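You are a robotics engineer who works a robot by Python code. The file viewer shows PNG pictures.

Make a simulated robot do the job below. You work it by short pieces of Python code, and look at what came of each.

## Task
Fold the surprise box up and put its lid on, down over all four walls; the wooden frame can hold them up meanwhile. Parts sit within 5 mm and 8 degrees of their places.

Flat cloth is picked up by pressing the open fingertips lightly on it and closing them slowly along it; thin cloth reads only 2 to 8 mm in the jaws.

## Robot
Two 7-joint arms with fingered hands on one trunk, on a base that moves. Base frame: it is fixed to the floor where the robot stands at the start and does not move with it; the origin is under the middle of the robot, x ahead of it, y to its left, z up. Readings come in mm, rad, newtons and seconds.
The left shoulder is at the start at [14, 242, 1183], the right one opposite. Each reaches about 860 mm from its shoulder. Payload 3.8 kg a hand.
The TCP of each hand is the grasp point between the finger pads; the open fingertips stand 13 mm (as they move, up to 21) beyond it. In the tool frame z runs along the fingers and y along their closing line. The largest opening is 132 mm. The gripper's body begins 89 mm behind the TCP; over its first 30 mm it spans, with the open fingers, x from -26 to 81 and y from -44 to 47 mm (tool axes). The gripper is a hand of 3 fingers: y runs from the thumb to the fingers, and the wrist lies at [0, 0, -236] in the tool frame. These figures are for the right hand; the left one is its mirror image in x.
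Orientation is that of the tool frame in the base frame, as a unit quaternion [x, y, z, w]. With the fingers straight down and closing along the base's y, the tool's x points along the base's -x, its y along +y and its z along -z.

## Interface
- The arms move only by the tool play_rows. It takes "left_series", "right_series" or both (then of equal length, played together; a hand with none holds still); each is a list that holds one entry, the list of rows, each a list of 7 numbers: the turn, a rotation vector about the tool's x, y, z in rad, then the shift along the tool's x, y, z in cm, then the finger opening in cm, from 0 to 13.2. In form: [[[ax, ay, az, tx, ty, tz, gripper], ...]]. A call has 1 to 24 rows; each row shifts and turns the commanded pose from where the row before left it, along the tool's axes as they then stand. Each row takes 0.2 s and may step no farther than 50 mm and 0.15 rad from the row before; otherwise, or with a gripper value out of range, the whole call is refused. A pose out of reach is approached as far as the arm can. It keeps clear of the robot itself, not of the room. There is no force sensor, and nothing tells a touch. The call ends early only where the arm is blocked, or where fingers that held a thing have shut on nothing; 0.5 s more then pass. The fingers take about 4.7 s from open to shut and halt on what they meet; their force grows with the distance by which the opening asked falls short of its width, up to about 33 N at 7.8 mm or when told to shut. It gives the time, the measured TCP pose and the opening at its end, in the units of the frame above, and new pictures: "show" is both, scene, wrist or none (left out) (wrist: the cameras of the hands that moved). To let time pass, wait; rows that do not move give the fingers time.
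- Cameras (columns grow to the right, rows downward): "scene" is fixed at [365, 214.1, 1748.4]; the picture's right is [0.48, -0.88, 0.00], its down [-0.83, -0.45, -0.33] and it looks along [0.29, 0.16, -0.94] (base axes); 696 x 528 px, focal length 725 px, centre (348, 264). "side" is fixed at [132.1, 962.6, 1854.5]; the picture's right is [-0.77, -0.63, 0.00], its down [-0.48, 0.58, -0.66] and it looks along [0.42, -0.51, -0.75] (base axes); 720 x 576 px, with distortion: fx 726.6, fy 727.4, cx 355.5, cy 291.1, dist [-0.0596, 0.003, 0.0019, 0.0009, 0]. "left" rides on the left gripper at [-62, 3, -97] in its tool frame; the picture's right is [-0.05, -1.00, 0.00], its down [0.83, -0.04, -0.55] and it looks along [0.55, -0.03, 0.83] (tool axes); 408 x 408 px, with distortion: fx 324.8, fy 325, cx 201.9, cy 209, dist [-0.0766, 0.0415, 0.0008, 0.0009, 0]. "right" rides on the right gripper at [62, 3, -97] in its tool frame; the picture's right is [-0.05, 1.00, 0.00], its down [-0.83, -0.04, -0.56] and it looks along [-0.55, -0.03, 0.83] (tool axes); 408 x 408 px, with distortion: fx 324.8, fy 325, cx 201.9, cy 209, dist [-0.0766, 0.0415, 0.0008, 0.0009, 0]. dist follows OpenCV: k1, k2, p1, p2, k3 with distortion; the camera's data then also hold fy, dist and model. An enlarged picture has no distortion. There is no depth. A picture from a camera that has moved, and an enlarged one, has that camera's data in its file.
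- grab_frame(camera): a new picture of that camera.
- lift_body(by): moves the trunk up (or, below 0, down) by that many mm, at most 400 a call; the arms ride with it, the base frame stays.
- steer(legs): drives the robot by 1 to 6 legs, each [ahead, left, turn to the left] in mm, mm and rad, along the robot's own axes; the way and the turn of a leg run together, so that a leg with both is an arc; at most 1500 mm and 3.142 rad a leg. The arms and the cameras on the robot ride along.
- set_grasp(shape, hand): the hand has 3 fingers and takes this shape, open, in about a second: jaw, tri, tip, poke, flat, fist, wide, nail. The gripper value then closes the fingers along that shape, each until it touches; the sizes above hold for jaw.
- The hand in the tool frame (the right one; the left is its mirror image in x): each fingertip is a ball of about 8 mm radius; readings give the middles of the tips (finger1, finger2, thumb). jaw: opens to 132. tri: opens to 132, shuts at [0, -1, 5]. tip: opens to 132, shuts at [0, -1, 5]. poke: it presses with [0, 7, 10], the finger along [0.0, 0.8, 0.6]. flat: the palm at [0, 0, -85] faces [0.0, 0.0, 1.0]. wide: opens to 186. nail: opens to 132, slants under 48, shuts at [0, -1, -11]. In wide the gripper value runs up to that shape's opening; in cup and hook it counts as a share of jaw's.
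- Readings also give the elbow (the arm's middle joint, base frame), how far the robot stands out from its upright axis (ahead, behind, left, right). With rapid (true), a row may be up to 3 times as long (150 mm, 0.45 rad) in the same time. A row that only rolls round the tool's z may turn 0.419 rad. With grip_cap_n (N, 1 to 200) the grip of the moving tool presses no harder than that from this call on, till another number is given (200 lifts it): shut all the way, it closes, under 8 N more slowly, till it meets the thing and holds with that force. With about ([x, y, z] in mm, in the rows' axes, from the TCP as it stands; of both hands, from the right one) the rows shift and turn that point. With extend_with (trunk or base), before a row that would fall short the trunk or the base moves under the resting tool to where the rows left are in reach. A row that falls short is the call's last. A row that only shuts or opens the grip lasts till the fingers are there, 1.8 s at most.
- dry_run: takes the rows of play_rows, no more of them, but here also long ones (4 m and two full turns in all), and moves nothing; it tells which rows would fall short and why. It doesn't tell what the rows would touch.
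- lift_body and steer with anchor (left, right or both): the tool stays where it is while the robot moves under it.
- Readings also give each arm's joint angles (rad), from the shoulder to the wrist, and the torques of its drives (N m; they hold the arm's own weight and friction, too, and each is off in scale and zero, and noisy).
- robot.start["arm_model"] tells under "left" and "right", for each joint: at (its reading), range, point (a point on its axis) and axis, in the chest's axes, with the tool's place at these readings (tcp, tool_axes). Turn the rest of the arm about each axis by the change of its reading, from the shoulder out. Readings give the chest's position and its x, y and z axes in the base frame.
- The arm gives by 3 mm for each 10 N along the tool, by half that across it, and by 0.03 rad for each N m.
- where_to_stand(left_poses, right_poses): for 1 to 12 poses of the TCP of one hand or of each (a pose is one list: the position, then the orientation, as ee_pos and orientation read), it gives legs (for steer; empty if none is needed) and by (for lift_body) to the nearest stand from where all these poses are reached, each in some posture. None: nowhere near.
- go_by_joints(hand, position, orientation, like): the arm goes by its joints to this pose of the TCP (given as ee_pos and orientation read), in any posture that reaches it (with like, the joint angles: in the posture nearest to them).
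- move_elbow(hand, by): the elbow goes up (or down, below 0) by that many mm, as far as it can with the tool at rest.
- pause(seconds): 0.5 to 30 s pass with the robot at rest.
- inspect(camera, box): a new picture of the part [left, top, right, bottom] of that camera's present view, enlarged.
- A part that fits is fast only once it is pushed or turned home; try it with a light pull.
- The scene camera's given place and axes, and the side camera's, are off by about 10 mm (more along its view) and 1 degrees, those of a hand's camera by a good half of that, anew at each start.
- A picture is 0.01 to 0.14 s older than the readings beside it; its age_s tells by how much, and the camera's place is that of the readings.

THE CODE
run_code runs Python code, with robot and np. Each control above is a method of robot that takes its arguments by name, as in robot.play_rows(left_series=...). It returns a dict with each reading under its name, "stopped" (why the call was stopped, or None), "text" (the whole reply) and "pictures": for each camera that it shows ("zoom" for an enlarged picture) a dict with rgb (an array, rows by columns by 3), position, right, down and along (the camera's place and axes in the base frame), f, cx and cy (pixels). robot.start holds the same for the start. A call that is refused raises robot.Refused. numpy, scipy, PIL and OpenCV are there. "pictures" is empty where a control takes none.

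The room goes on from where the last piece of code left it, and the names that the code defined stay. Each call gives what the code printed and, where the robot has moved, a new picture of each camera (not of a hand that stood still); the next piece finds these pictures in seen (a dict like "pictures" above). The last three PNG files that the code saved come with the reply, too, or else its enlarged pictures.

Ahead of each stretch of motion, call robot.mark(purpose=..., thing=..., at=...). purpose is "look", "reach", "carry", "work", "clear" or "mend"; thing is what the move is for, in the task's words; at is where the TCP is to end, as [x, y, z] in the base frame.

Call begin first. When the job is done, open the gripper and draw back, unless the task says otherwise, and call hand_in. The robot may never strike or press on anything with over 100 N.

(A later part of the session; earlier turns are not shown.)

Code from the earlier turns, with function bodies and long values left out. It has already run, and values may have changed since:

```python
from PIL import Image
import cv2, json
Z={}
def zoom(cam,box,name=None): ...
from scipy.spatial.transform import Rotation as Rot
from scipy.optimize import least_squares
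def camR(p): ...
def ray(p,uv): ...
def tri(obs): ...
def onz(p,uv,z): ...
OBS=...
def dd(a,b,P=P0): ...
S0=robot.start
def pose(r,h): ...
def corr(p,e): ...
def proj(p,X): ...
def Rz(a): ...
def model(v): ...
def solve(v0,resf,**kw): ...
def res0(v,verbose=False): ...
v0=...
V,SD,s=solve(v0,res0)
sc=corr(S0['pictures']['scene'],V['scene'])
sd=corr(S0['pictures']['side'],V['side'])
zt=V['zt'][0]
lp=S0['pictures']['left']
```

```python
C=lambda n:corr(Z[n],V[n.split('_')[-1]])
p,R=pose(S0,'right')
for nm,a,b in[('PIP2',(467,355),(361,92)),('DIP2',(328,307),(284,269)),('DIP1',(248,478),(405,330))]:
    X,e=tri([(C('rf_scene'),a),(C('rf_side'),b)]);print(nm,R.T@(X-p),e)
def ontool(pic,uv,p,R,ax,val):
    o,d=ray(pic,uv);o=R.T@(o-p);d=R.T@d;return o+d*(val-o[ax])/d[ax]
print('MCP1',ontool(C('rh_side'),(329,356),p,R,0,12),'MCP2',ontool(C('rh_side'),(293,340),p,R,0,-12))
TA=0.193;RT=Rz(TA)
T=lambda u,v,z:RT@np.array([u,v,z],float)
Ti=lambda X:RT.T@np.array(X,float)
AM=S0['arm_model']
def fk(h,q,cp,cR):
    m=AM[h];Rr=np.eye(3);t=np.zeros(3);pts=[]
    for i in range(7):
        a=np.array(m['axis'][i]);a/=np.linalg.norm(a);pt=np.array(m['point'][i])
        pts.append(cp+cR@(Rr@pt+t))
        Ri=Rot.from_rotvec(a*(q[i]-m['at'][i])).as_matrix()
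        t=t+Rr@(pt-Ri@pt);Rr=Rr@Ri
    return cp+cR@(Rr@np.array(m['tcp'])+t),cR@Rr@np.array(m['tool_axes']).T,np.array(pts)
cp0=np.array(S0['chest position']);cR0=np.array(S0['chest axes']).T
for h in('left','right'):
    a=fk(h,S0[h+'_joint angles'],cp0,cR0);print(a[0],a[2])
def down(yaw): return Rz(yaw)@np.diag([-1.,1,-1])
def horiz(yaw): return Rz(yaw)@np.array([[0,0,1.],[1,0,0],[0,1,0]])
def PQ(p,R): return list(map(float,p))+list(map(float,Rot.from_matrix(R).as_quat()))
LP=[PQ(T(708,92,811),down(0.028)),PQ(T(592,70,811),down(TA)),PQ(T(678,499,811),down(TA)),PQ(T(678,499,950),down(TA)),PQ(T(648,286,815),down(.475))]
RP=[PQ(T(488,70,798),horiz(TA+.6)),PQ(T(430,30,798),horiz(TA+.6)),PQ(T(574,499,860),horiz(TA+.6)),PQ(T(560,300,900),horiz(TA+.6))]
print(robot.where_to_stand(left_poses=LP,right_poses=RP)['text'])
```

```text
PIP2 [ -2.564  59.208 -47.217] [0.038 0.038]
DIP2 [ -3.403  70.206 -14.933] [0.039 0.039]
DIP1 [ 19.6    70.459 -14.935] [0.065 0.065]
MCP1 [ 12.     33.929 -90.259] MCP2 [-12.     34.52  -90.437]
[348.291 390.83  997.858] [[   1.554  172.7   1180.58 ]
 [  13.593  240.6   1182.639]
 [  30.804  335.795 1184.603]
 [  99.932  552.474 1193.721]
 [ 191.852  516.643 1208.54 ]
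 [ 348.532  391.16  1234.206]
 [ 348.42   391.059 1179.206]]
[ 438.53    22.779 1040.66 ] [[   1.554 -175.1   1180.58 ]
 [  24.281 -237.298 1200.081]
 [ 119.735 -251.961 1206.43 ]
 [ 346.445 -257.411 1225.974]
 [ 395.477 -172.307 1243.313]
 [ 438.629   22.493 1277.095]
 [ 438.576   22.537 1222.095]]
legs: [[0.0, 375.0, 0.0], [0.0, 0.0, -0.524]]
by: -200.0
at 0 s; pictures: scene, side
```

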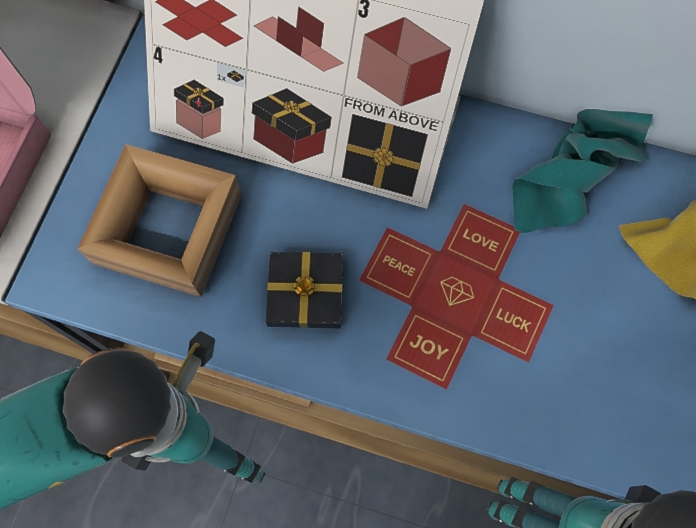

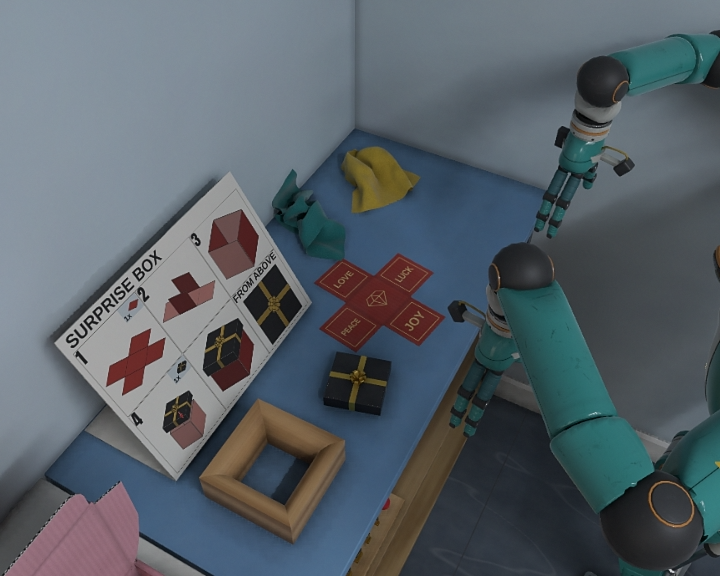

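```python
def ik(h,p,R,cp,cR,q0,w=0.02):
    rg=np.array(AM[h]['range']);mid=rg.mean(1);hw=(rg[:,1]-rg[:,0])/2
    def f(q):
        a,b,_=fk(h,q,cp,cR)
        return np.r_[(a-p)/10,Rot.from_matrix(R.T@b).as_rotvec()*30,w*3*(q-q0),w*5*((q-mid)/hw)**3]
    s=least_squares(f,np.clip(q0,rg[:,0]+1e-3,rg[:,1]-1e-3),bounds=(rg[:,0],rg[:,1]),max_nfev=40)
    return s.x,np.linalg.norm(s.fun[:3])*10,np.linalg.norm(s.fun[3:6])/30
def chest(u,v,hd):
    b=T(u,v,0);return b+Rz(hd)@np.array([-21.6,0,1183]),Rz(hd)@cR0
def unPQ(a): return np.array(a[:3]),Rot.from_quat(a[3:]).as_matrix()
Rx=lambda a:Rot.from_rotvec([a,0,0]).as_matrix()
Ry=lambda a:Rot.from_rotvec([0,a,0]).as_matrix()
Rp=down(TA)@Rx(0.35)
print(Rp.T@[0,0,-1])
tip=np.array([0,74,5.])
LP=[PQ(T(700,92,811),down(0.028)),PQ(T(585,70,811),down(TA)),PQ(T(678,499,880)-Rp@tip,Rp),PQ(T(678,499,807)-Rp@tip,Rp),PQ(T(648,286,815),down(.475)),PQ(T(678,499,930),down(TA))]
RP=[PQ(T(440,30,798),horiz(TA+.6)),PQ(T(488,70,798),horiz(TA+.6)),PQ(T(540,300,900),horiz(TA+.6)),PQ(T(574,499,860),horiz(TA+.6))]
for st in[(215,290,0.0),(230,290,.193),(200,290,.1)]:
    cp,cR=chest(*st);print(st,T(st[0],st[1],0))
    for h,PP in(('left',LP),('right',RP)):
        q=np.array(S0[h+'_joint angles'])
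        for a in PP:
            q,e,er=ik(h,*unPQ(a),cp,cR,q)
            pts=fk(h,q,cp,cR)[2];b=T(st[0],st[1],0)
            print(' ',h,q.round(2),round(e,1),round(er,3),'elb',(Rz(-st[2])@(pts[3]-b)).round(),'wr',(Rz(-st[2])@(pts[5]-b)).round())
```

```text
[0.    0.343 0.939]
(215, 290, 0.0) [155.385 325.854   0.   ]
  left [ 1.5  -0.09 -1.19  0.48 -1.85  1.39 -0.7 ] 0.0 0.0 elb [ 300.   98. 1109.] wr [ 514. -101. 1047.]
  left [ 1.53  0.03 -1.45  1.08 -1.72  1.35 -0.02] 0.0 0.0 elb [ 317.  132. 1118.] wr [ 405. -145. 1047.]
  left [ 1.22  1.34 -1.22  1.93 -1.42  1.06 -0.59] 0.0 0.0 elb [ 199.  508. 1195.] wr [ 412.  307. 1132.]
  left [ 1.11  1.26 -1.28  1.85 -1.53  0.95 -0.61] 0.0 0.0 elb [ 207.  501. 1158.] wr [ 412.  307. 1059.]
  left [ 1.43  0.7  -1.52  1.68 -1.73  1.26  0.21] 0.0 0.0 elb [ 323.  343. 1147.] wr [ 426.   79. 1051.]
  left [ 1.48  1.37 -1.45  1.94 -1.5   1.32 -0.5 ] 0.0 0.0 elb [ 208.  498. 1240.] wr [ 414.  294. 1166.]
  right [-0.14  1.11 -0.88  1.85  0.6   0.75 -0.06] 0.1 0.0 elb [ -38. -521. 1020.] wr [ 105. -381.  798.]
  right [-0.04  0.99 -0.88  1.86  0.64  0.59 -0.11] 0.0 0.0 elb [ -18. -500.  985.] wr [ 144. -332.  798.]
  right [-0.14  0.23 -0.76  2.13  0.23 -0.21 -0.23] 0.0 0.0 elb [ -67. -298.  868.] wr [151. -96. 900.]
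  right [-0.13 -0.34 -0.86  1.48  0.03  0.   -0.44] 0.0 0.0 elb [ -54. -115.  888.] wr [146. 105. 860.]
(230, 290, 0.193) [170.106 328.731   0.   ]
  left [ 1.63 -0.37 -1.43  0.19 -1.57  1.3  -0.86] 12.7 0.032 elb [ 247.   18. 1121.] wr [ 456. -184. 1050.]
  left [ 1.65 -0.2  -1.57  0.89 -1.56  1.27 -0.15] 0.0 0.0 elb [ 283.   57. 1134.] wr [ 355. -220. 1047.]
  left [ 1.39  1.1  -1.35  1.8  -1.39  1.08 -0.65] 0.0 0.0 elb [ 264.  451. 1192.] wr [ 448.  222. 1132.]
  left [ 1.28  1.02 -1.39  1.72 -1.49  0.99 -0.68] 0.0 0.0 elb [ 268.  442. 1152.] wr [ 448.  222. 1059.]
  left [ 1.54  0.47 -1.59  1.54 -1.67  1.23  0.11] 0.0 0.0 elb [ 341.  266. 1154.] wr [ 418.   -4. 1051.]
  left [ 1.6   1.11 -1.53  1.81 -1.47  1.31 -0.56] 0.0 0.0 elb [ 271.  438. 1240.] wr [ 448.  209. 1166.]
  right [-0.5   1.03 -0.63  1.87  0.53  0.83 -0.1 ] 0.0 0.0 elb [-132. -503. 1035.] wr [  15. -394.  798.]
  right [-0.37  0.96 -0.67  1.91  0.61  0.67 -0.17] 0.0 0.0 elb [-107. -492. 1001.] wr [  63. -354.  798.]
  right [-0.37  0.19 -0.66  2.21  0.3  -0.15 -0.42] 0.0 0.0 elb [-140. -280.  889.] wr [ 115. -124.  900.]
  right [-0.26 -0.36 -0.77  1.58  0.2   0.05 -0.69] 0.0 0.0 elb [ -83. -110.  896.] wr [149.  75. 860.]
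(200, 290, 0.1) [140.663 322.976   0.   ]
  left [ 1.61 -0.27 -1.49  0.19 -1.49  1.28 -0.88] 15.0 0.038 elb [ 269.   43. 1122.] wr [ 498. -136. 1051.]
  left [ 1.64 -0.11 -1.59  0.86 -1.52  1.26 -0.18] 0.0 0.0 elb [ 299.   82. 1137.] wr [ 404. -183. 1047.]
  left [ 1.38  1.18 -1.36  1.76 -1.35  1.06 -0.68] 0.0 0.0 elb [ 247.  469. 1199.] wr [ 455.  266. 1132.]
  left [ 1.26  1.1  -1.39  1.69 -1.45  0.96 -0.72] 0.0 0.0 elb [ 252.  461. 1159.] wr [ 455.  266. 1059.]
  left [ 1.52  0.56 -1.59  1.51 -1.65  1.22  0.08] 0.0 0.0 elb [ 337.  295. 1157.] wr [ 446.   38. 1051.]
  left [ 1.57  1.19 -1.52  1.78 -1.46  1.31 -0.58] 0.0 0.0 elb [ 253.  459. 1240.] wr [ 457.  252. 1166.]
  right [-0.37  0.97 -0.57  1.85  0.36  0.69  0.12] 0.1 0.0 elb [-104. -496. 1006.] wr [  81. -388.  798.]
  right [-0.24  0.88 -0.62  1.86  0.39  0.53  0.08] 0.0 0.0 elb [ -77. -479.  972.] wr [ 125. -343.  798.]
  right [-0.17  0.23 -0.7   2.14  0.06 -0.2  -0.07] 0.0 0.0 elb [ -76. -297.  870.] wr [ 156. -110.  900.]
  right [-0.13 -0.37 -0.76  1.49 -0.13  0.01 -0.3 ] 0.0 0.0 elb [ -49. -108.  890.] wr [171.  92. 860.]
at 0 s; pictures: none, as the robot has not moved
```

```python
Rp=down(TA-np.pi/2)@Rx(0.35)
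LP=[PQ(T(440,170,798),horiz(TA-.9)),PQ(T(488,100,798),horiz(TA-.9)),PQ(T(540,300,900),horiz(TA-.75)),PQ(T(574,499,860),horiz(TA-.65)),PQ(T(520,540,860),horiz(TA-.65)),PQ(T(678,499,880)-Rp@tip,Rp),PQ(T(678,499,807)-Rp@tip,Rp),PQ(T(648,286,815),down(.475-np.pi/2)),PQ(T(678,499,930),down(TA-np.pi/2))]
RP=[PQ(T(708,92,900),down(.028)),PQ(T(708,92,811),down(.028)),PQ(T(590,70,811),down(.028))]
for st in[(145,200,.193)]:
    cp,cR=chest(*st);print(st,T(st[0],st[1],0))
    for h,PP in(('left',LP),('right',RP)):
        q=np.array(S0[h+'_joint angles'])
        for a in PP:
            q,e,er=ik(h,*unPQ(a),cp,cR,q)
            pts=fk(h,q,cp,cR)[2];b=T(st[0],st[1],0)
            print(' ',h,q.round(2),round(e,1),round(er,3),'elb',(Rz(-st[2])@(pts[3]-b)).round(),'wr',(Rz(-st[2])@(pts[5]-b)).round())
print(robot.where_to_stand(left_poses=LP,right_poses=RP)['text'])
```

```text
(145, 200, 0.193) [103.947 224.098   0.   ]
  left [ 0.09  0.61 -0.93  1.84 -2.86 -0.23 -3.  ] 20.1 0.124 elb [ 14. 407. 902.] wr [181. 179. 803.]
  left [ 0.25  0.41 -0.95  1.67 -2.86 -0.16 -3.  ] 18.8 0.129 elb [ 64. 345. 879.] wr [231. 109. 802.]
  left [ 0.    0.75 -0.55  2.1  -2.79 -0.03 -2.96] 0.0 0.0 elb [ -6. 451. 933.] wr [222. 261. 900.]
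  left [ 0.01  1.12 -0.57  1.73 -2.6  -0.56 -2.8 ] 0.0 0.0 elb [   6.  527. 1025.] wr [241. 442. 860.]
  left [-0.15  1.24 -0.55  1.74 -2.55 -0.73 -2.84] 0.0 0.0 elb [ -25.  543. 1062.] wr [187. 483. 860.]
  left [ 1.34  0.99 -1.22  1.28 -1.42  1.75 -2.58] 0.0 0.0 elb [ 280.  430. 1168.] wr [ 546.  299. 1132.]
  left [ 1.33  0.93 -1.42  1.19 -1.38  1.56 -2.64] 0.0 0.0 elb [ 287.  416. 1152.] wr [ 546.  299. 1059.]
  left [ 1.45  0.6  -1.5   1.32 -1.63  1.26 -1.83] 0.0 0.0 elb [ 331.  313. 1144.] wr [ 503.   86. 1051.]
  left [ 1.52  1.09 -1.44  1.38 -1.44  1.38 -2.55] 0.0 0.0 elb [ 273.  438. 1218.] wr [ 533.  299. 1166.]
  right [ 1.53  0.59 -1.33  1.09  1.55 -1.46 -0.6 ] 0.0 0.0 elb [ 337. -301. 1171.] wr [ 563. -108. 1136.]
  right [ 1.42  0.49 -1.38  0.96  1.49 -1.32 -0.65] 0.0 0.0 elb [ 333. -283. 1124.] wr [ 563. -108. 1047.]
  right [ 1.35  0.8  -1.45  1.66  1.39 -1.28 -0.24] 0.0 0.0 elb [ 306. -379. 1138.] wr [ 445. -130. 1047.]
legs: [[150.0, 150.0, 0.0], [0.0, 0.0, 0.262]]
by: -100.0
at 0 s; pictures: scene, side
```

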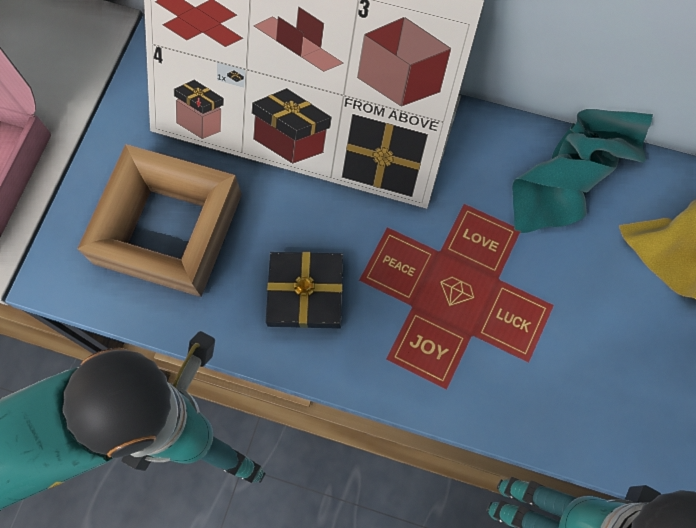

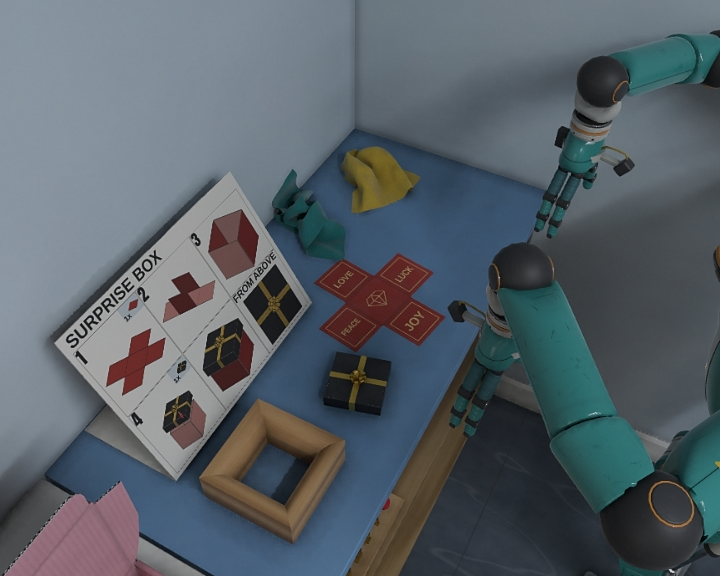

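```python
def hthumb(yaw): return Rz(yaw)@np.array([[0,0,1.],[-1,0,0],[0,-1,0]])
def torows(p,R,seq):
    rows=[]
    for p2,R2,g in seq:
        rows.append([float(x) for x in np.r_[Rot.from_matrix(R.T@R2).as_rotvec(),R.T@(p2-p)/10,g/10]]);p,R=p2,R2
    return rows
Rp=down(TA)@Rx(0.35)
def plan(y1,y2):
    Ls=[(T(425,150,798),hthumb(TA+y1),40),(T(470,95,798),hthumb(TA+y1),40),(T(480,110,890),hthumb(TA+y1),40),(T(574,499,860),hthumb(TA+y2),40),(T(520,540,860),hthumb(TA+y2),40),(T(678,499,880)-Rp@tip,Rp,132),(T(678,499,807)-Rp@tip,Rp,132),(T(648,286,815),down(.475),132),(T(678,499,930),down(TA),100),(T(678,499,865),down(TA),100)]
    Rs=[(T(700,92,900),down(.028),60),(T(700,92,811),down(.028),60),(T(570,70,811),down(.028),60)]
    return Ls,Rs
def test(st,y1,y2):
    b=T(st[0],st[1],0);Rb=Rz(.003-st[2]);b0=np.array([3.3,-1.2,0])
    for h,sq in zip(('left','right'),plan(y1,y2)):
        sq=[(b0+Rb@(p-b),Rb@R,g) for p,R,g in sq]
        r=robot.dry_run(**{h+'_series':[torows(*pose(S0,h),sq)]})
        print(st,y1,h,r['text'])
test((145,130,.193),-.85,-.68)
test((130,160,.193),-.85,-.68)
test((160,100,.26),-.85,-.68)
```

```text
(145, 130, 0.193) -0.85 left every row is in reach
left fingertips at the last pose, as now bent (base frame): [[547.0, 445.0, 860.0], [523.0, 445.0, 860.0], [536.0, 296.0, 861.0]]
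(145, 130, 0.193) -0.85 right every row is in reach
right fingertips at the last pose, as now bent (base frame): [[428.0, 15.0, 806.0], [452.0, 11.0, 806.0], [416.0, -134.0, 806.0]]
(130, 160, 0.193) -0.85 left left hand would fall short: row 6, 7, 8, 9, 10 (row 6: joint 3, 5 at its end (1 is at the shoulder); short by 55.0 mm and 0.419 rad; another posture of the arm reaches the last pose; with extend_with the robot looks for a place from which the rows are in reach)
left fingertips at the last pose, as now bent (base frame): [[562.0, 415.0, 860.0], [538.0, 415.0, 860.0], [551.0, 266.0, 861.0]]
(130, 160, 0.193) -0.85 right every row is in reach
right fingertips at the last pose, as now bent (base frame): [[443.0, -15.0, 806.0], [467.0, -19.0, 806.0], [431.0, -164.0, 806.0]]
(160, 100, 0.26) -0.85 left every row is in reach
left fingertips at the last pose, as now bent (base frame): [[562.0, 438.0, 860.0], [538.0, 440.0, 860.0], [541.0, 290.0, 861.0]]
(160, 100, 0.26) -0.85 right every row is in reach
right fingertips at the last pose, as now bent (base frame): [[415.0, 18.0, 806.0], [439.0, 12.0, 806.0], [393.0, -130.0, 806.0]]
at 0 s; pictures: scene, side
```

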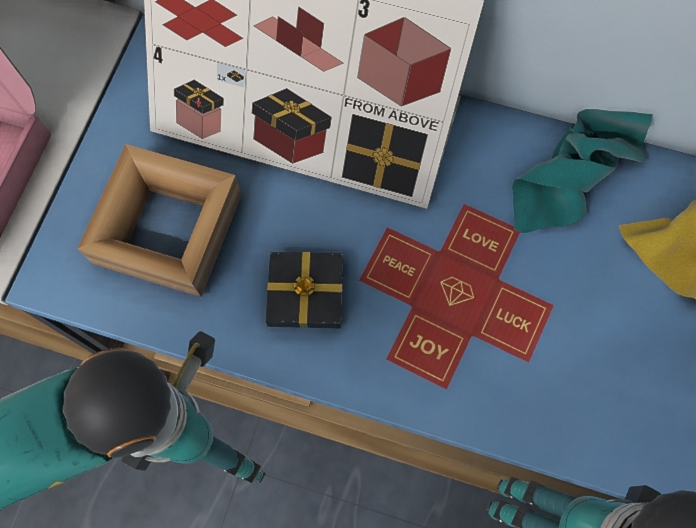

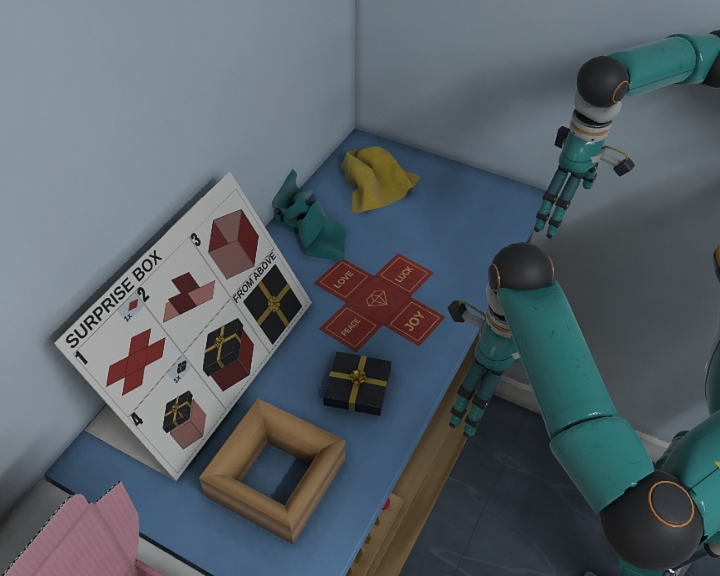

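```python
st=(150,120,.2)
b=T(st[0],st[1],0);dth=st[2]-.003
d=Rz(-(.003+dth/2))@(b-np.array([3.3,-1.2,0]))
at=b+Rz(dth)@(np.array(S0['right_ee_pos'])-[3.3,-1.2,0])
robot.mark(purpose='reach',thing='surprise box',at=[float(x) for x in at])
S1=robot.steer(legs=[[float(d[0]),float(d[1]),float(dth)]])
print(b,S1['text'])
```

```text
[124.198 146.543   0.   ] time_s: 2.0
left_ee_pos: [384.1, 599.3, 1000.4]
left_orientation: [-0.099, 0.995, 0.002, 0.001]
left_grip_width: 131.8
left_shape: jaw
left_fingertips: [[-12.5, 72.9, 4.6], [11.3, 73.4, 5.3], [0.1, -75.9, 3.7]]
left_joint angles: [0.609, 1.56, -0.304, 2.059, -1.478, 1.698, -0.895]
left_joint torques: [7.94, 9.11, 6.0, -0.11, -0.07, 0.11, 0.08]
left_elbow: [113.3, 708.8, 1195.8]
right_ee_pos: [545.7, 256.9, 1042.3]
right_orientation: [-0.099, 0.995, 0.001, 0.0]
right_grip_width: 131.9
right_shape: jaw
right_fingertips: [[11.7, 73.7, 5.0], [-11.3, 74.1, 5.4], [0.2, -75.4, 3.3]]
right_joint angles: [1.705, 0.501, -1.117, 1.496, 1.625, -1.738, -0.216]
right_joint torques: [15.49, 4.71, 6.45, -1.59, -0.26, 0.32, -0.04]
right_elbow: [510.4, -35.2, 1224.9]
trunk travel left (down, up): [-482.0, 0.0]
robot x, y, heading: [123.2, 145.2, 0.199]
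stands out: [482.0, 280.0, 619.0, 324.0]
chest position: [101.0, 142.5, 1183.0]
chest axes: [[0.9733, 0.1957, -0.12], [-0.197, 0.9804, 0.0009], [0.1179, 0.0228, 0.9928]]
at 2 s; pictures: scene, right, left, side
```

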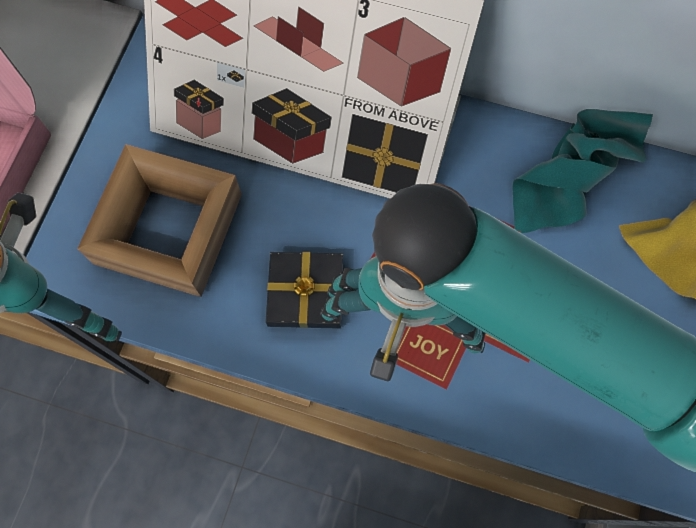

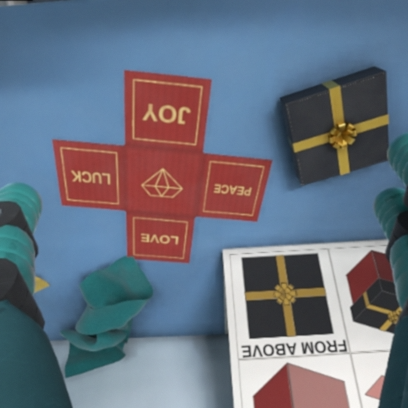

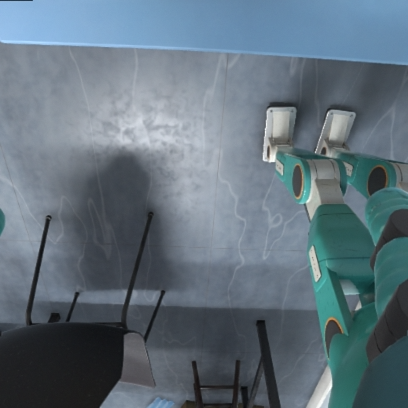

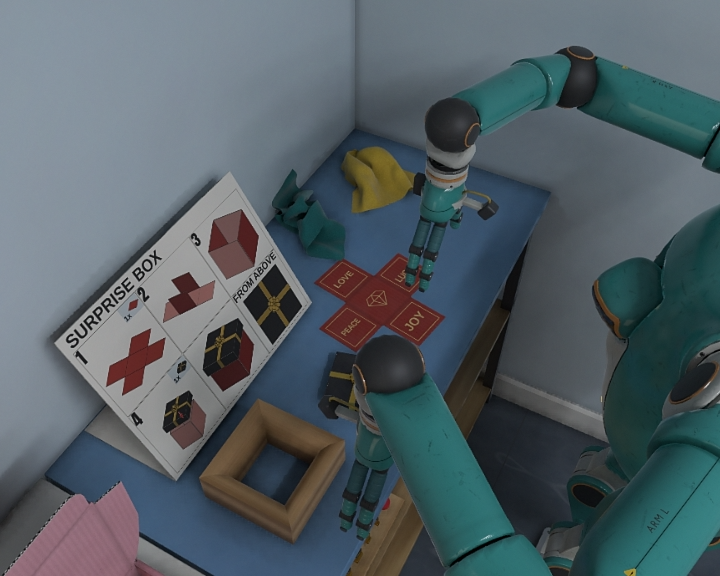

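```python
zoom('right',[45,60,280,275],'box1_right')
zoom('right',[270,55,400,195],'lid1_right')
zoom('side',[320,490,400,555],'lf1_side');
```

```text
box1_right {'position': array([ 483.2,  246.4, 1138.1]), 'right': array([-0.146,  0.989,  0.001]), 'down': array([0.822, 0.121, 0.556]), 'along': array([ 0.55 ,  0.082, -0.831]), 'f': 549.6, 'cx': 273.5, 'cy': 276.9, 'age_s': 0.019, 'rgb': (408, 408, 3)}
lid1_right {'position': array([ 483.2,  246.4, 1138.1]), 'right': array([-0.146,  0.989,  0.001]), 'down': array([0.822, 0.121, 0.556]), 'along': array([ 0.55 ,  0.082, -0.831]), 'f': 913.6, 'cx': -179.6, 'cy': 447.4, 'age_s': 0.019, 'rgb': (408, 408, 3)}
lf1_side {'position': array([ 132.1,  962.6, 1854.5]), 'right': array([-0.773, -0.634,  0.   ]), 'down': array([-0.477,  0.581, -0.659]), 'along': array([ 0.418, -0.51 , -0.752]), 'f': 6370.3, 'cx': 321.0, 'cy': -1746.8, 'age_s': 0.043, 'rgb': (579, 720, 3)}
at 2 s; pictures: box1_right.png, lid1_right.png, lf1_side.png
```

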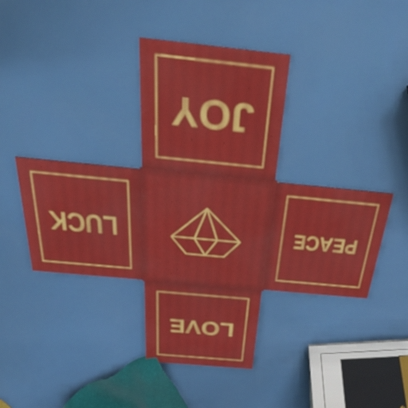

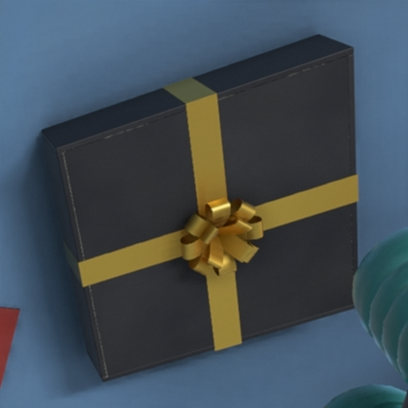

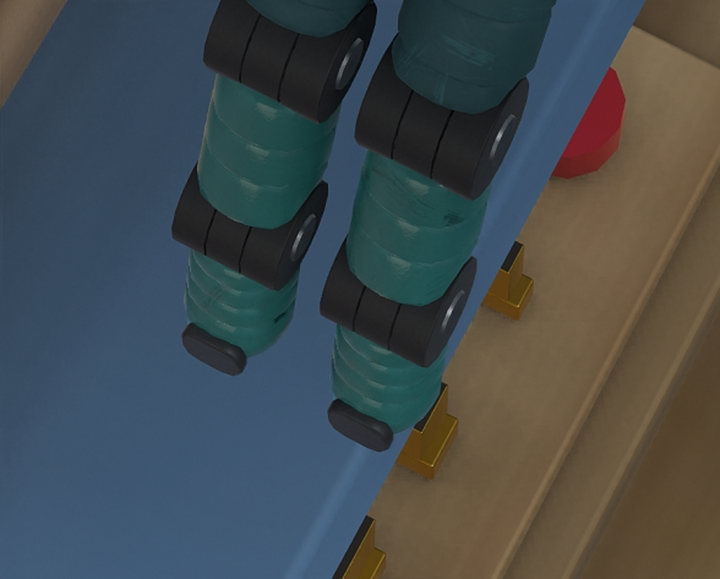

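```python
zoom('side',[385,245,455,305],'rf1_side')
zoom('scene',[60,295,150,365],'lf1_scene')
zoom('scene',[295,260,385,330],'rf1_scene');
```

```text
rf1_side {'position': array([ 132.1,  962.6, 1854.5]), 'right': array([-0.773, -0.634,  0.   ]), 'down': array([-0.477,  0.581, -0.659]), 'along': array([ 0.418, -0.51 , -0.752]), 'f': 7001.1, 'cx': -262.2, 'cy': 444.5, 'age_s': 0.043, 'rgb': (579, 720, 3)}
lf1_scene {'position': array([ 365. ,  214.1, 1748.4]), 'right': array([ 0.478, -0.879,  0.   ]), 'down': array([-0.829, -0.451, -0.33 ]), 'along': array([ 0.29 ,  0.158, -0.944]), 'f': 5471.1, 'cx': 2180.9, 'cy': -233.8, 'age_s': 0.029, 'rgb': (528, 696, 3)}
rf1_scene {'position': array([ 365. ,  214.1, 1748.4]), 'right': array([ 0.478, -0.879,  0.   ]), 'down': array([-0.829, -0.451, -0.33 ]), 'along': array([ 0.29 ,  0.158, -0.944]), 'f': 5471.1, 'cx': 408.3, 'cy': 30.2, 'age_s': 0.029, 'rgb': (528, 696, 3)}
at 2 s; pictures: rf1_side.png, lf1_scene.png, rf1_scene.png
```

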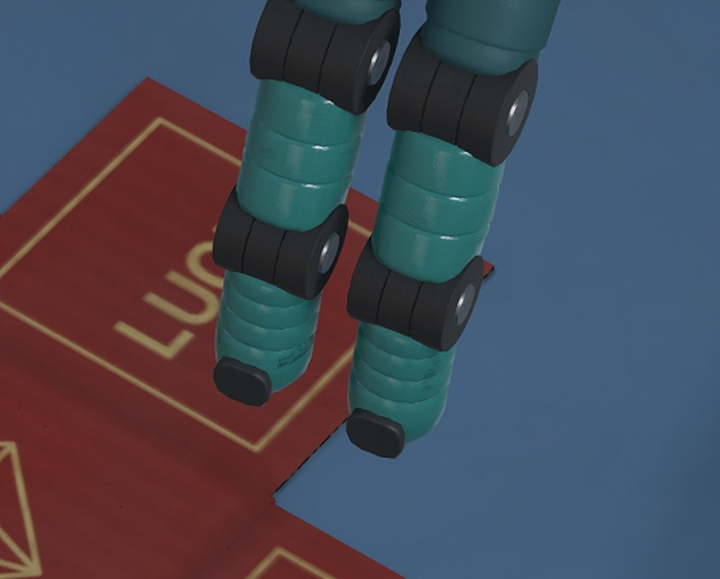

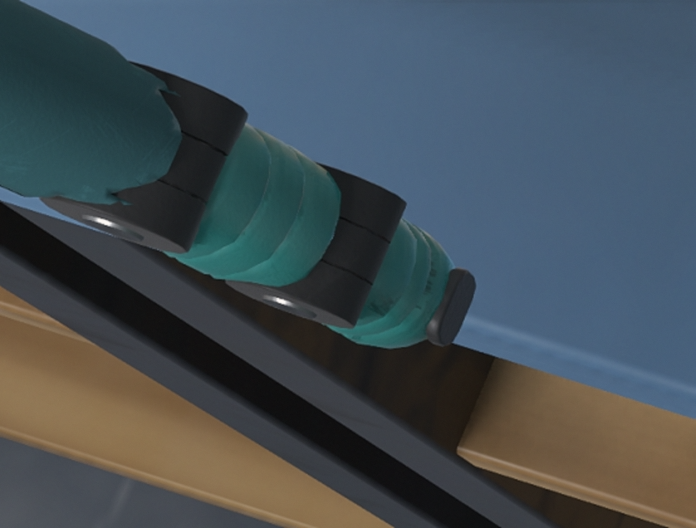

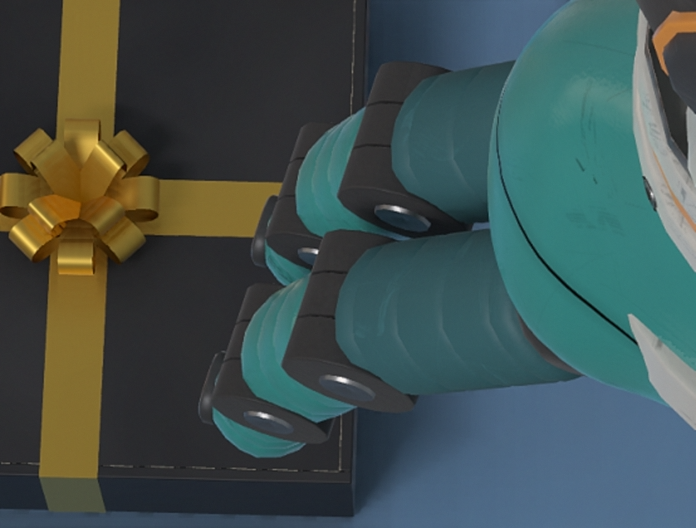

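```python
def add(n,d):
    for k,uv in d.items(): OBS.setdefault(k,{})[n]=uv
add('box1_right',dict(joy_k=(139,37.5),joy_p=(291,54),peace_j=(393,193.5),peace_l=(367.5,297.5),love_p=(252,368.5),luck_l=(32.5,270),luck_j=(15,156)))
add('lid1_right',dict(l3=(56,149),l3b=(41,130),l4=(353.5,47),l4b=(320,34),l2=(103,381)))
for k in[k for k in OBS if k[1]=='n']: del OBS[k]
ST={0:S0,1:S1}
PICST={'box_right':0,'box1_right':1,'lid1_right':1}
# hand features: (state, hand, feature, picture, uv)
HF=[(0,'right','n-','rf_scene',(238,212)),(0,'right','n-','rf_side',(181,384)),(0,'right','n+','rf_scene',(162,377)),(0,'right','n+','rf_side',(300,444)),
(0,'left','n-','lf_side',(187,339)),(0,'left','n+','lf_side',(323,430)),(0,'left','nt','lf_scene',(478,321)),
(0,'right','P-','rf_scene',(467,355)),(0,'right','P-','rf_side',(361,92)),(0,'right','D-','rf_scene',(328,307)),(0,'right','D-','rf_side',(284,269)),(0,'right','D+','rf_scene',(248,478)),(0,'right','D+','rf_side',(405,330)),(0,'right','P+','rf_side',(485,150)),
(0,'left','P-','lf_side',(377,51)),(0,'left','D-','lf_side',(298,231)),(0,'left','P+','lf_side',(520,141)),(0,'left','D+','lf_side',(438,320)),
(1,'left','n-','lf1_side',(214,349)),(1,'left','n+','lf1_side',(360,425)),(1,'left','P-','lf1_side',(349,64)),(1,'left','D-','lf1_side',(304,238)),(1,'left','P+','lf1_side',(503,141)),(1,'left','D+','lf1_side',(454,314)),
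(1,'right','n-','rf1_side',(242,382)),(1,'right','n+','rf1_side',(376,433)),(1,'right','P-','rf1_side',(379,63)),(1,'right','D-','rf1_side',(329,254)),(1,'right','P+','rf1_side',(517,114)),(1,'right','D+','rf1_side',(465,305)),
(1,'left','nt','lf1_scene',(451,307)),(1,'right','P-','rf1_scene',(403,218)),(1,'right','P+','rf1_scene',(347,387)),(1,'right','D+','rf1_scene',(268,422))]
def hf(v,f):
    ny,nz=v['nail']
    if f=='nt': return np.array([0,-75.5-ny,3.6+nz])
    x=11.7 if f[1]=='+' else -11.7
    if f[0]=='n': return np.array([x,73.7+ny,5+nz])
    return v['pin'+f[0]]+[x,0,0]
def wcorr(pic,e,c):
    q=dict(pic);Rn=Rot.from_rotvec(e[3:]).as_matrix()
    q['position']=c+Rn@(np.array(pic['position'])-c)+e[:3]
    for k in('right','down','along'): q[k]=Rn@pic[k]
    return q
def CC(n,v=None):
    v=V if v is None else v
    cam=n.split('_')[-1];pic=corr(Z[n],v[cam])
    if n in PICST: pic=wcorr(pic,v['e%d%s'%(PICST[n],cam)],pose(ST[PICST[n]],cam)[0])
    return pic
def res1(v,verbose=False):
    P=model(v);r=[];cache={}
    def cc(n):
        if n not in cache: cache[n]=CC(n,v)
        return cache[n]
    for k,o in OBS.items():
        if k not in P: continue
        for n,uv in o.items():
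            e=proj(cc(n),P[k])[0]-uv;r+=list(e/.8)
            if verbose and abs(e).max()>1.5: print(k,n,e)
    for s,h,f,n,uv in HF:
        p,R=pose(ST[s],h);en=v['e%d%s'%(s,h)]
        e=proj(cc(n),p+en[:3]+Rot.from_rotvec(en[3:]).as_matrix()@R@hf(v,f))[0]-uv;r+=list(e/2)
        if verbose and abs(e).max()>3: print(f,n,e)
    for c,s in(('scene',1),('side',1),('right',.6),('left',.6)):
        r+=list(v[c]/(s*np.array([7,7,12,.012,.012,.012])))
    for k in v:
        if k[0]=='e': r+=list(v[k]/np.array([.6,.6,.6,.002,.002,.002]))
    r+=list((v['nail']-[7,5])/3)
    return np.array(r)
v0=dict(V);v0.update(left=np.zeros(6),pinP=[9,59,-47],pinD=[8,70,-15],e0left=np.zeros(6),e0right=np.zeros(6),e1left=np.zeros(6),e1right=np.zeros(6))
V,SD,s=solve(v0,res1)
for k in V: print(k,V[k],SD[k])
res1(V,True);print(s.cost)
zt=V['zt'][0];sc=corr(S0['pictures']['scene'],V['scene']);sd=corr(S0['pictures']['side'],V['side'])
print('edge',[Ti(x) for x in(onz(CC('rf_scene'),(120,0),zt-3),onz(CC('rf_scene'),(695,180),zt-3),onz(CC('lf1_scene'),(494,357),zt-3),onz(CC('lf1_side'),(632,27),zt-3),onz(CC('lf1_side'),(368,516),zt-3))])
```

```text
scene [-1.956  3.128  3.201 -0.005 -0.005  0.   ] [1.409 1.47  2.569 0.002 0.002 0.001]
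side [ 1.707  3.736  4.106  0.009 -0.001 -0.004] [1.517 2.16  2.448 0.001 0.001 0.001]
right [-2.125  1.011 -0.811 -0.002  0.003  0.011] [1.004 1.624 2.172 0.002 0.002 0.002]
zt [797.282] [2.656]
box [678.643 226.412   0.027 125.246 125.096  43.917  43.9  ] [0.708 0.659 0.001 0.258 0.231 0.152 0.143]
frame [571.277 621.556   0.197  80.1    61.556] [0.667 0.626 0.002 0.148 0.424]
fi [46.356] [0.274]
lid [581.985 405.585   0.474  49.012  24.728] [0.559 0.506 0.002 0.084 0.239]
nail [7.623 4.369] [0.266 2.489]
left [-0.  0. -0.  0.  0.  0.] [4.2   4.2   7.2   0.007 0.007 0.007]
pinP [  9.052  59.052 -46.584] [0.191 0.31  2.515]
pinD [  8.231  70.439 -14.227] [0.161 0.292 2.516]
e0left [0.316 0.902 0.082 0.001 0.    0.001] [0.344 0.395 0.467 0.002 0.002 0.002]
e0right [ 0.316 -0.403  0.88   0.     0.    -0.   ] [0.448 0.493 0.457 0.002 0.001 0.002]
e1left [-0.249  0.204 -0.842 -0.     0.     0.   ] [0.446 0.48  0.485 0.002 0.002 0.002]
e1right [-0.342 -0.709 -0.079  0.001  0.001 -0.   ] [0.362 0.376 0.448 0.002 0.001 0.002]
love_p box_scene [-1.64  0.13]
l3 lid_scene [-2.119 -0.012]
51.06552949377974
edge [array([513.64 ,   3.198, 794.282]), array([514.255, -99.205, 794.282]), array([511.002, 496.433, 794.282]), array([509.989, 435.143, 794.282]), array([509.346, 535.539, 794.282])]
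at 2 s; pictures: none, as the robot has not moved
```

```python
def crop(img,c,hw,sc_=3):
    M=np.array([[sc_,0,-(c[0]-hw)*sc_],[0,sc_,-(c[1]-hw)*sc_]],float)
    return cv2.warpAffine(img,M,(int(2*hw*sc_),int(2*hw*sc_)),flags=cv2.INTER_CUBIC)
tiles=[]
for s,h,i,n in[(1,'right',0,'rf1_side'),(0,'right',0,'rf_side'),(0,'left',1,'lf_side'),(1,'left',2,'lf1_scene'),(1,'right',0,'rf1_scene'),(1,'left',0,'lf1_side')]:
    p,R=pose(ST[s],h);en=V['e%d%s'%(s,h)];X=p+en[:3]+R@np.array(ST[s][h+'_fingertips'][i]);pic=CC(n)
    c=proj(pic,X)[0];rad=8*pic['f']/((X-pic['position'])@pic['along'])
    t=crop(Z[n]['rgb'],c,90,2);cv2.circle(t,(180,180),int(rad*2),(255,255,0),1);tiles.append(t)
Image.fromarray(np.vstack([np.hstack(tiles[:3]),np.hstack(tiles[3:])])).save('tips.png')
```

```text
at 2 s; pictures: tips.png
```

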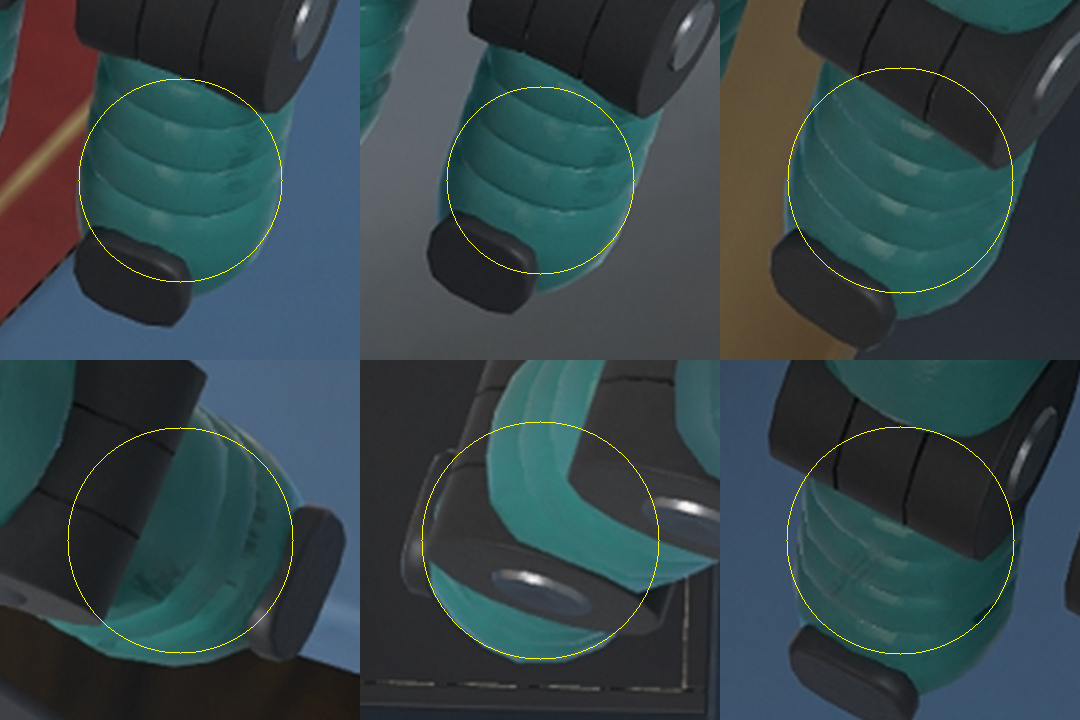

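```python
def res2(v): return np.r_[res1(v),(v['nail'][1]-2.1)/.5]
V,SD,s=solve(V,res2)
for k in('zt','box','frame','fi','lid','nail'): print(k,V[k],SD[k])
zt=V['zt'][0]
for k in('box','frame','lid'): print(k,Ti([*V[k][:2],0]))
from scipy.spatial.transform import Slerp
from scipy.interpolate import PchipInterpolator, CubicSpline
CMD={h:[*pose(S1,h),132.] for h in('left','right')}
for h in CMD: CMD[h][0]=CMD[h][0]+V['e1'+h][:3]
LAST=S1
def path(start,wps,n=None,step=40,rstep=.125,ease=True):
    """smooth path through waypoints (p,R,g), in n rows"""
    W=[tuple(start)]+list(wps)
    d=[max(np.linalg.norm(b[0]-a[0])/step,Rot.from_matrix(a[1].T@b[1]).magnitude()/rstep,1e-3) for a,b in zip(W,W[1:])]
    t=np.r_[0,np.cumsum(d)]
    if n is None: n=max(1,int(np.ceil(t[-1]*(1.2 if ease else 1))))
    x=np.arange(1,n+1)/n
    if ease: x=x-0.25*np.sin(2*np.pi*x)/(2*np.pi)
    ts=np.clip(x*t[-1],0,t[-1])
    Pp=PchipInterpolator(t,np.array([w[0] for w in W]))(ts)
    Rr=Slerp(t,Rot.from_matrix(np.array([w[1] for w in W])))(ts).as_matrix()
    G=np.interp(ts,t,[w[2] for w in W])
    return list(zip(Pp,Rr,G))
def dry(**seqs):
    return robot.dry_run(**{h+'_series':[torows(CMD[h][0],CMD[h][1],s)] for h,s in seqs.items()})['text']
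def report(r,hs=('left','right')):
    print('t',r['time_s'],'stopped',r['stopped'],'chest',r['chest position'])
    for h in hs:
        p,R=pose(r,h)
        print(' ',h,'uvz',Ti(p).round(1),'err',Ti(p-CMD[h][0]).round(1),Ti(Rot.from_matrix(R@CMD[h][1].T).as_rotvec()),'grip',r[h+'_grip_width'],r[h+'_fingertips'])
        print('    q',r[h+'_joint angles'],'tq',r[h+'_joint torques'],'elb',Ti(r[h+'_elbow']).round())
def play(kw={},**seqs):
    global LAST
    n=len(next(iter(seqs.values())))
    for i in range(0,n,24):
        a={h+'_series':[torows(CMD[h][0],CMD[h][1],s[i:i+24])] for h,s in seqs.items()}
        r=robot.play_rows(**a,**kw);LAST=r
        for h,s in seqs.items(): CMD[h]=list(s[i:i+24][-1])
        if r['stopped']: print(r['text']);break
    report(r,seqs.keys());return r
def mark(purpose,thing,at): robot.mark(purpose=purpose,thing=thing,at=[float(x) for x in at])
BC=np.array([*V['box'][:2],0]);BA=V['box'][2]
RW=[(BC+[-8,0,zt+70],down(BA),60),(BC+[0,0,zt+14.5+12],down(BA),60)]
RL=hthumb(TA-.80)
LW=[(T(415,260,860),Slerp([0,1],Rot.from_matrix([CMD['left'][1],RL]))(.8).as_matrix(),70),(T(412,150,zt+1),RL,50)]
sR=path(CMD['right'],RW,n=18);sL=path(CMD['left'],LW,n=18)
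print(dry(left=sL,right=sR))
print(np.array(torows(*CMD['left'][:2],sL)))
ex=[(T(472,90,zt+1),RL,50),(T(480,100,890),RL,50),(T(574,499,860),hthumb(TA-.64),50),(T(520,540,860),hthumb(TA-.64),50),(T(678,499,880)-Rp@tip,Rp,132)]
print(dry(left=sL+ex))
```

```text
zt [799.458] [1.065]
box [678.631 226.41    0.027 125.24  125.088  43.914  43.898] [0.708 0.659 0.001 0.258 0.231 0.152 0.143]
frame [571.273 621.527   0.197  80.095  61.547] [0.667 0.625 0.002 0.148 0.424]
fi [46.351] [0.274]
lid [581.979 405.572   0.474  49.009  24.725] [0.559 0.506 0.002 0.084 0.239]
nail [7.627 2.188] [0.266 0.49 ]
box [709.457  92.042   0.   ]
frame [679.878 500.415   0.   ]
lid [648.964 286.416   0.   ]
every row is in reach
left fingertips at the last pose, as now bent (base frame): [[386.0, 233.0, 727.0], [373.0, 213.0, 727.0], [379.0, 224.0, 876.0]]
right fingertips at the last pose, as now bent (base frame): [[665.0, 300.0, 820.0], [689.0, 300.0, 820.0], [680.0, 151.0, 821.0]]
[[ 0.064 -0.026 -0.026  0.591 -0.88   0.479 12.866]
 [ 0.067 -0.027 -0.027  0.622 -0.942  0.587 12.518]
 [ 0.071 -0.029 -0.029  0.685 -1.027  0.734 12.146]
 [ 0.078 -0.031 -0.031  0.777 -1.122  0.927 11.741]
 [ 0.085 -0.034 -0.034  0.9   -1.206  1.166 11.299]
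 [ 0.092 -0.037 -0.037  1.05  -1.253  1.441 10.818]
 [ 0.099 -0.039 -0.04   1.224 -1.234  1.732 10.305]
 [ 0.103 -0.041 -0.042  1.409 -1.129  2.005  9.767]
 [ 0.106 -0.042 -0.043  1.589 -0.932  2.221  9.216]
 [ 0.106 -0.042 -0.043  1.742 -0.659  2.345  8.664]
 [ 0.103 -0.041 -0.042  1.847 -0.343  2.358  8.126]
 [ 0.099 -0.039 -0.04   1.892 -0.025  2.261  7.613]
 [ 0.092 -0.037 -0.037  1.874  0.257  2.077  7.133]
 [ 0.078 -0.031 -0.031  1.799  0.486  1.96   6.649]
 [ 0.068 -0.027 -0.028  1.693  0.678  2.054  6.191]
 [ 0.063 -0.025 -0.025  1.604  0.836  2.004  5.771]
 [ 0.058 -0.023 -0.024  1.542  0.964  1.877  5.378]
 [ 0.056 -0.023 -0.023  1.521  1.079  1.731  5.   ]]
every row is in reach
left fingertips at the last pose, as now bent (base frame): [[582.0, 622.0, 879.0], [558.0, 618.0, 879.0], [597.0, 483.0, 932.0]]
at 2 s; pictures: scene, side
```

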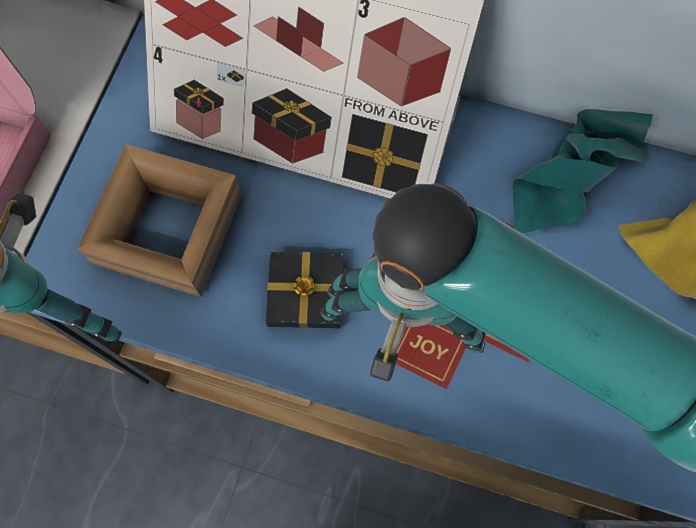

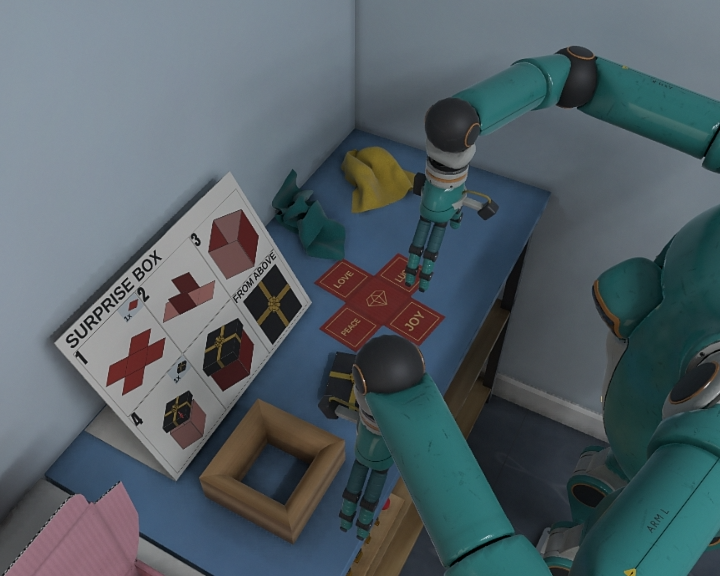

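```python
RW=[(BC+[-10,0,zt+80],down(BA),56),(BC+[0,0,zt+31],down(BA),56)]
sR=path(CMD['right'],RW,n=18)
mark('reach','surprise box',RW[-1][0])
S2=play(left=sL,right=sR)
```

```text
t 6.6 stopped None chest [102.7, 143.8, 1183.7]
  left uvz [411.  149.3 801.6] err [-1.  -0.7  1.1] [0.002 0.002 0.003] grip 50.0 [[-12.2, 33.0, 4.8], [11.8, 33.5, 5.3], [-0.9, -33.5, 3.9]]
    q [-0.487, 0.166, -0.387, 1.937, -1.197, 0.567, -2.047] tq [-2.71, -0.85, -0.18, 5.85, 0.53, 0.58, -0.02] elb [-22. 395. 905.]
  right uvz [709.3  92.7 829.7] err [-0.1  0.6 -0.8] [ 0.     0.002 -0.001] grip 55.1 [[12.6, 36.8, 6.6], [-12.4, 36.4, 5.5], [-0.4, -37.4, 3.8]]
    q [1.45, 0.304, -1.278, 0.822, 1.408, -1.403, -0.602] tq [17.58, 4.44, 4.41, -1.22, -0.22, 0.16, -0.12] elb [ 487.  -98. 1119.]
at 7 s; pictures: scene, right, left, side
```

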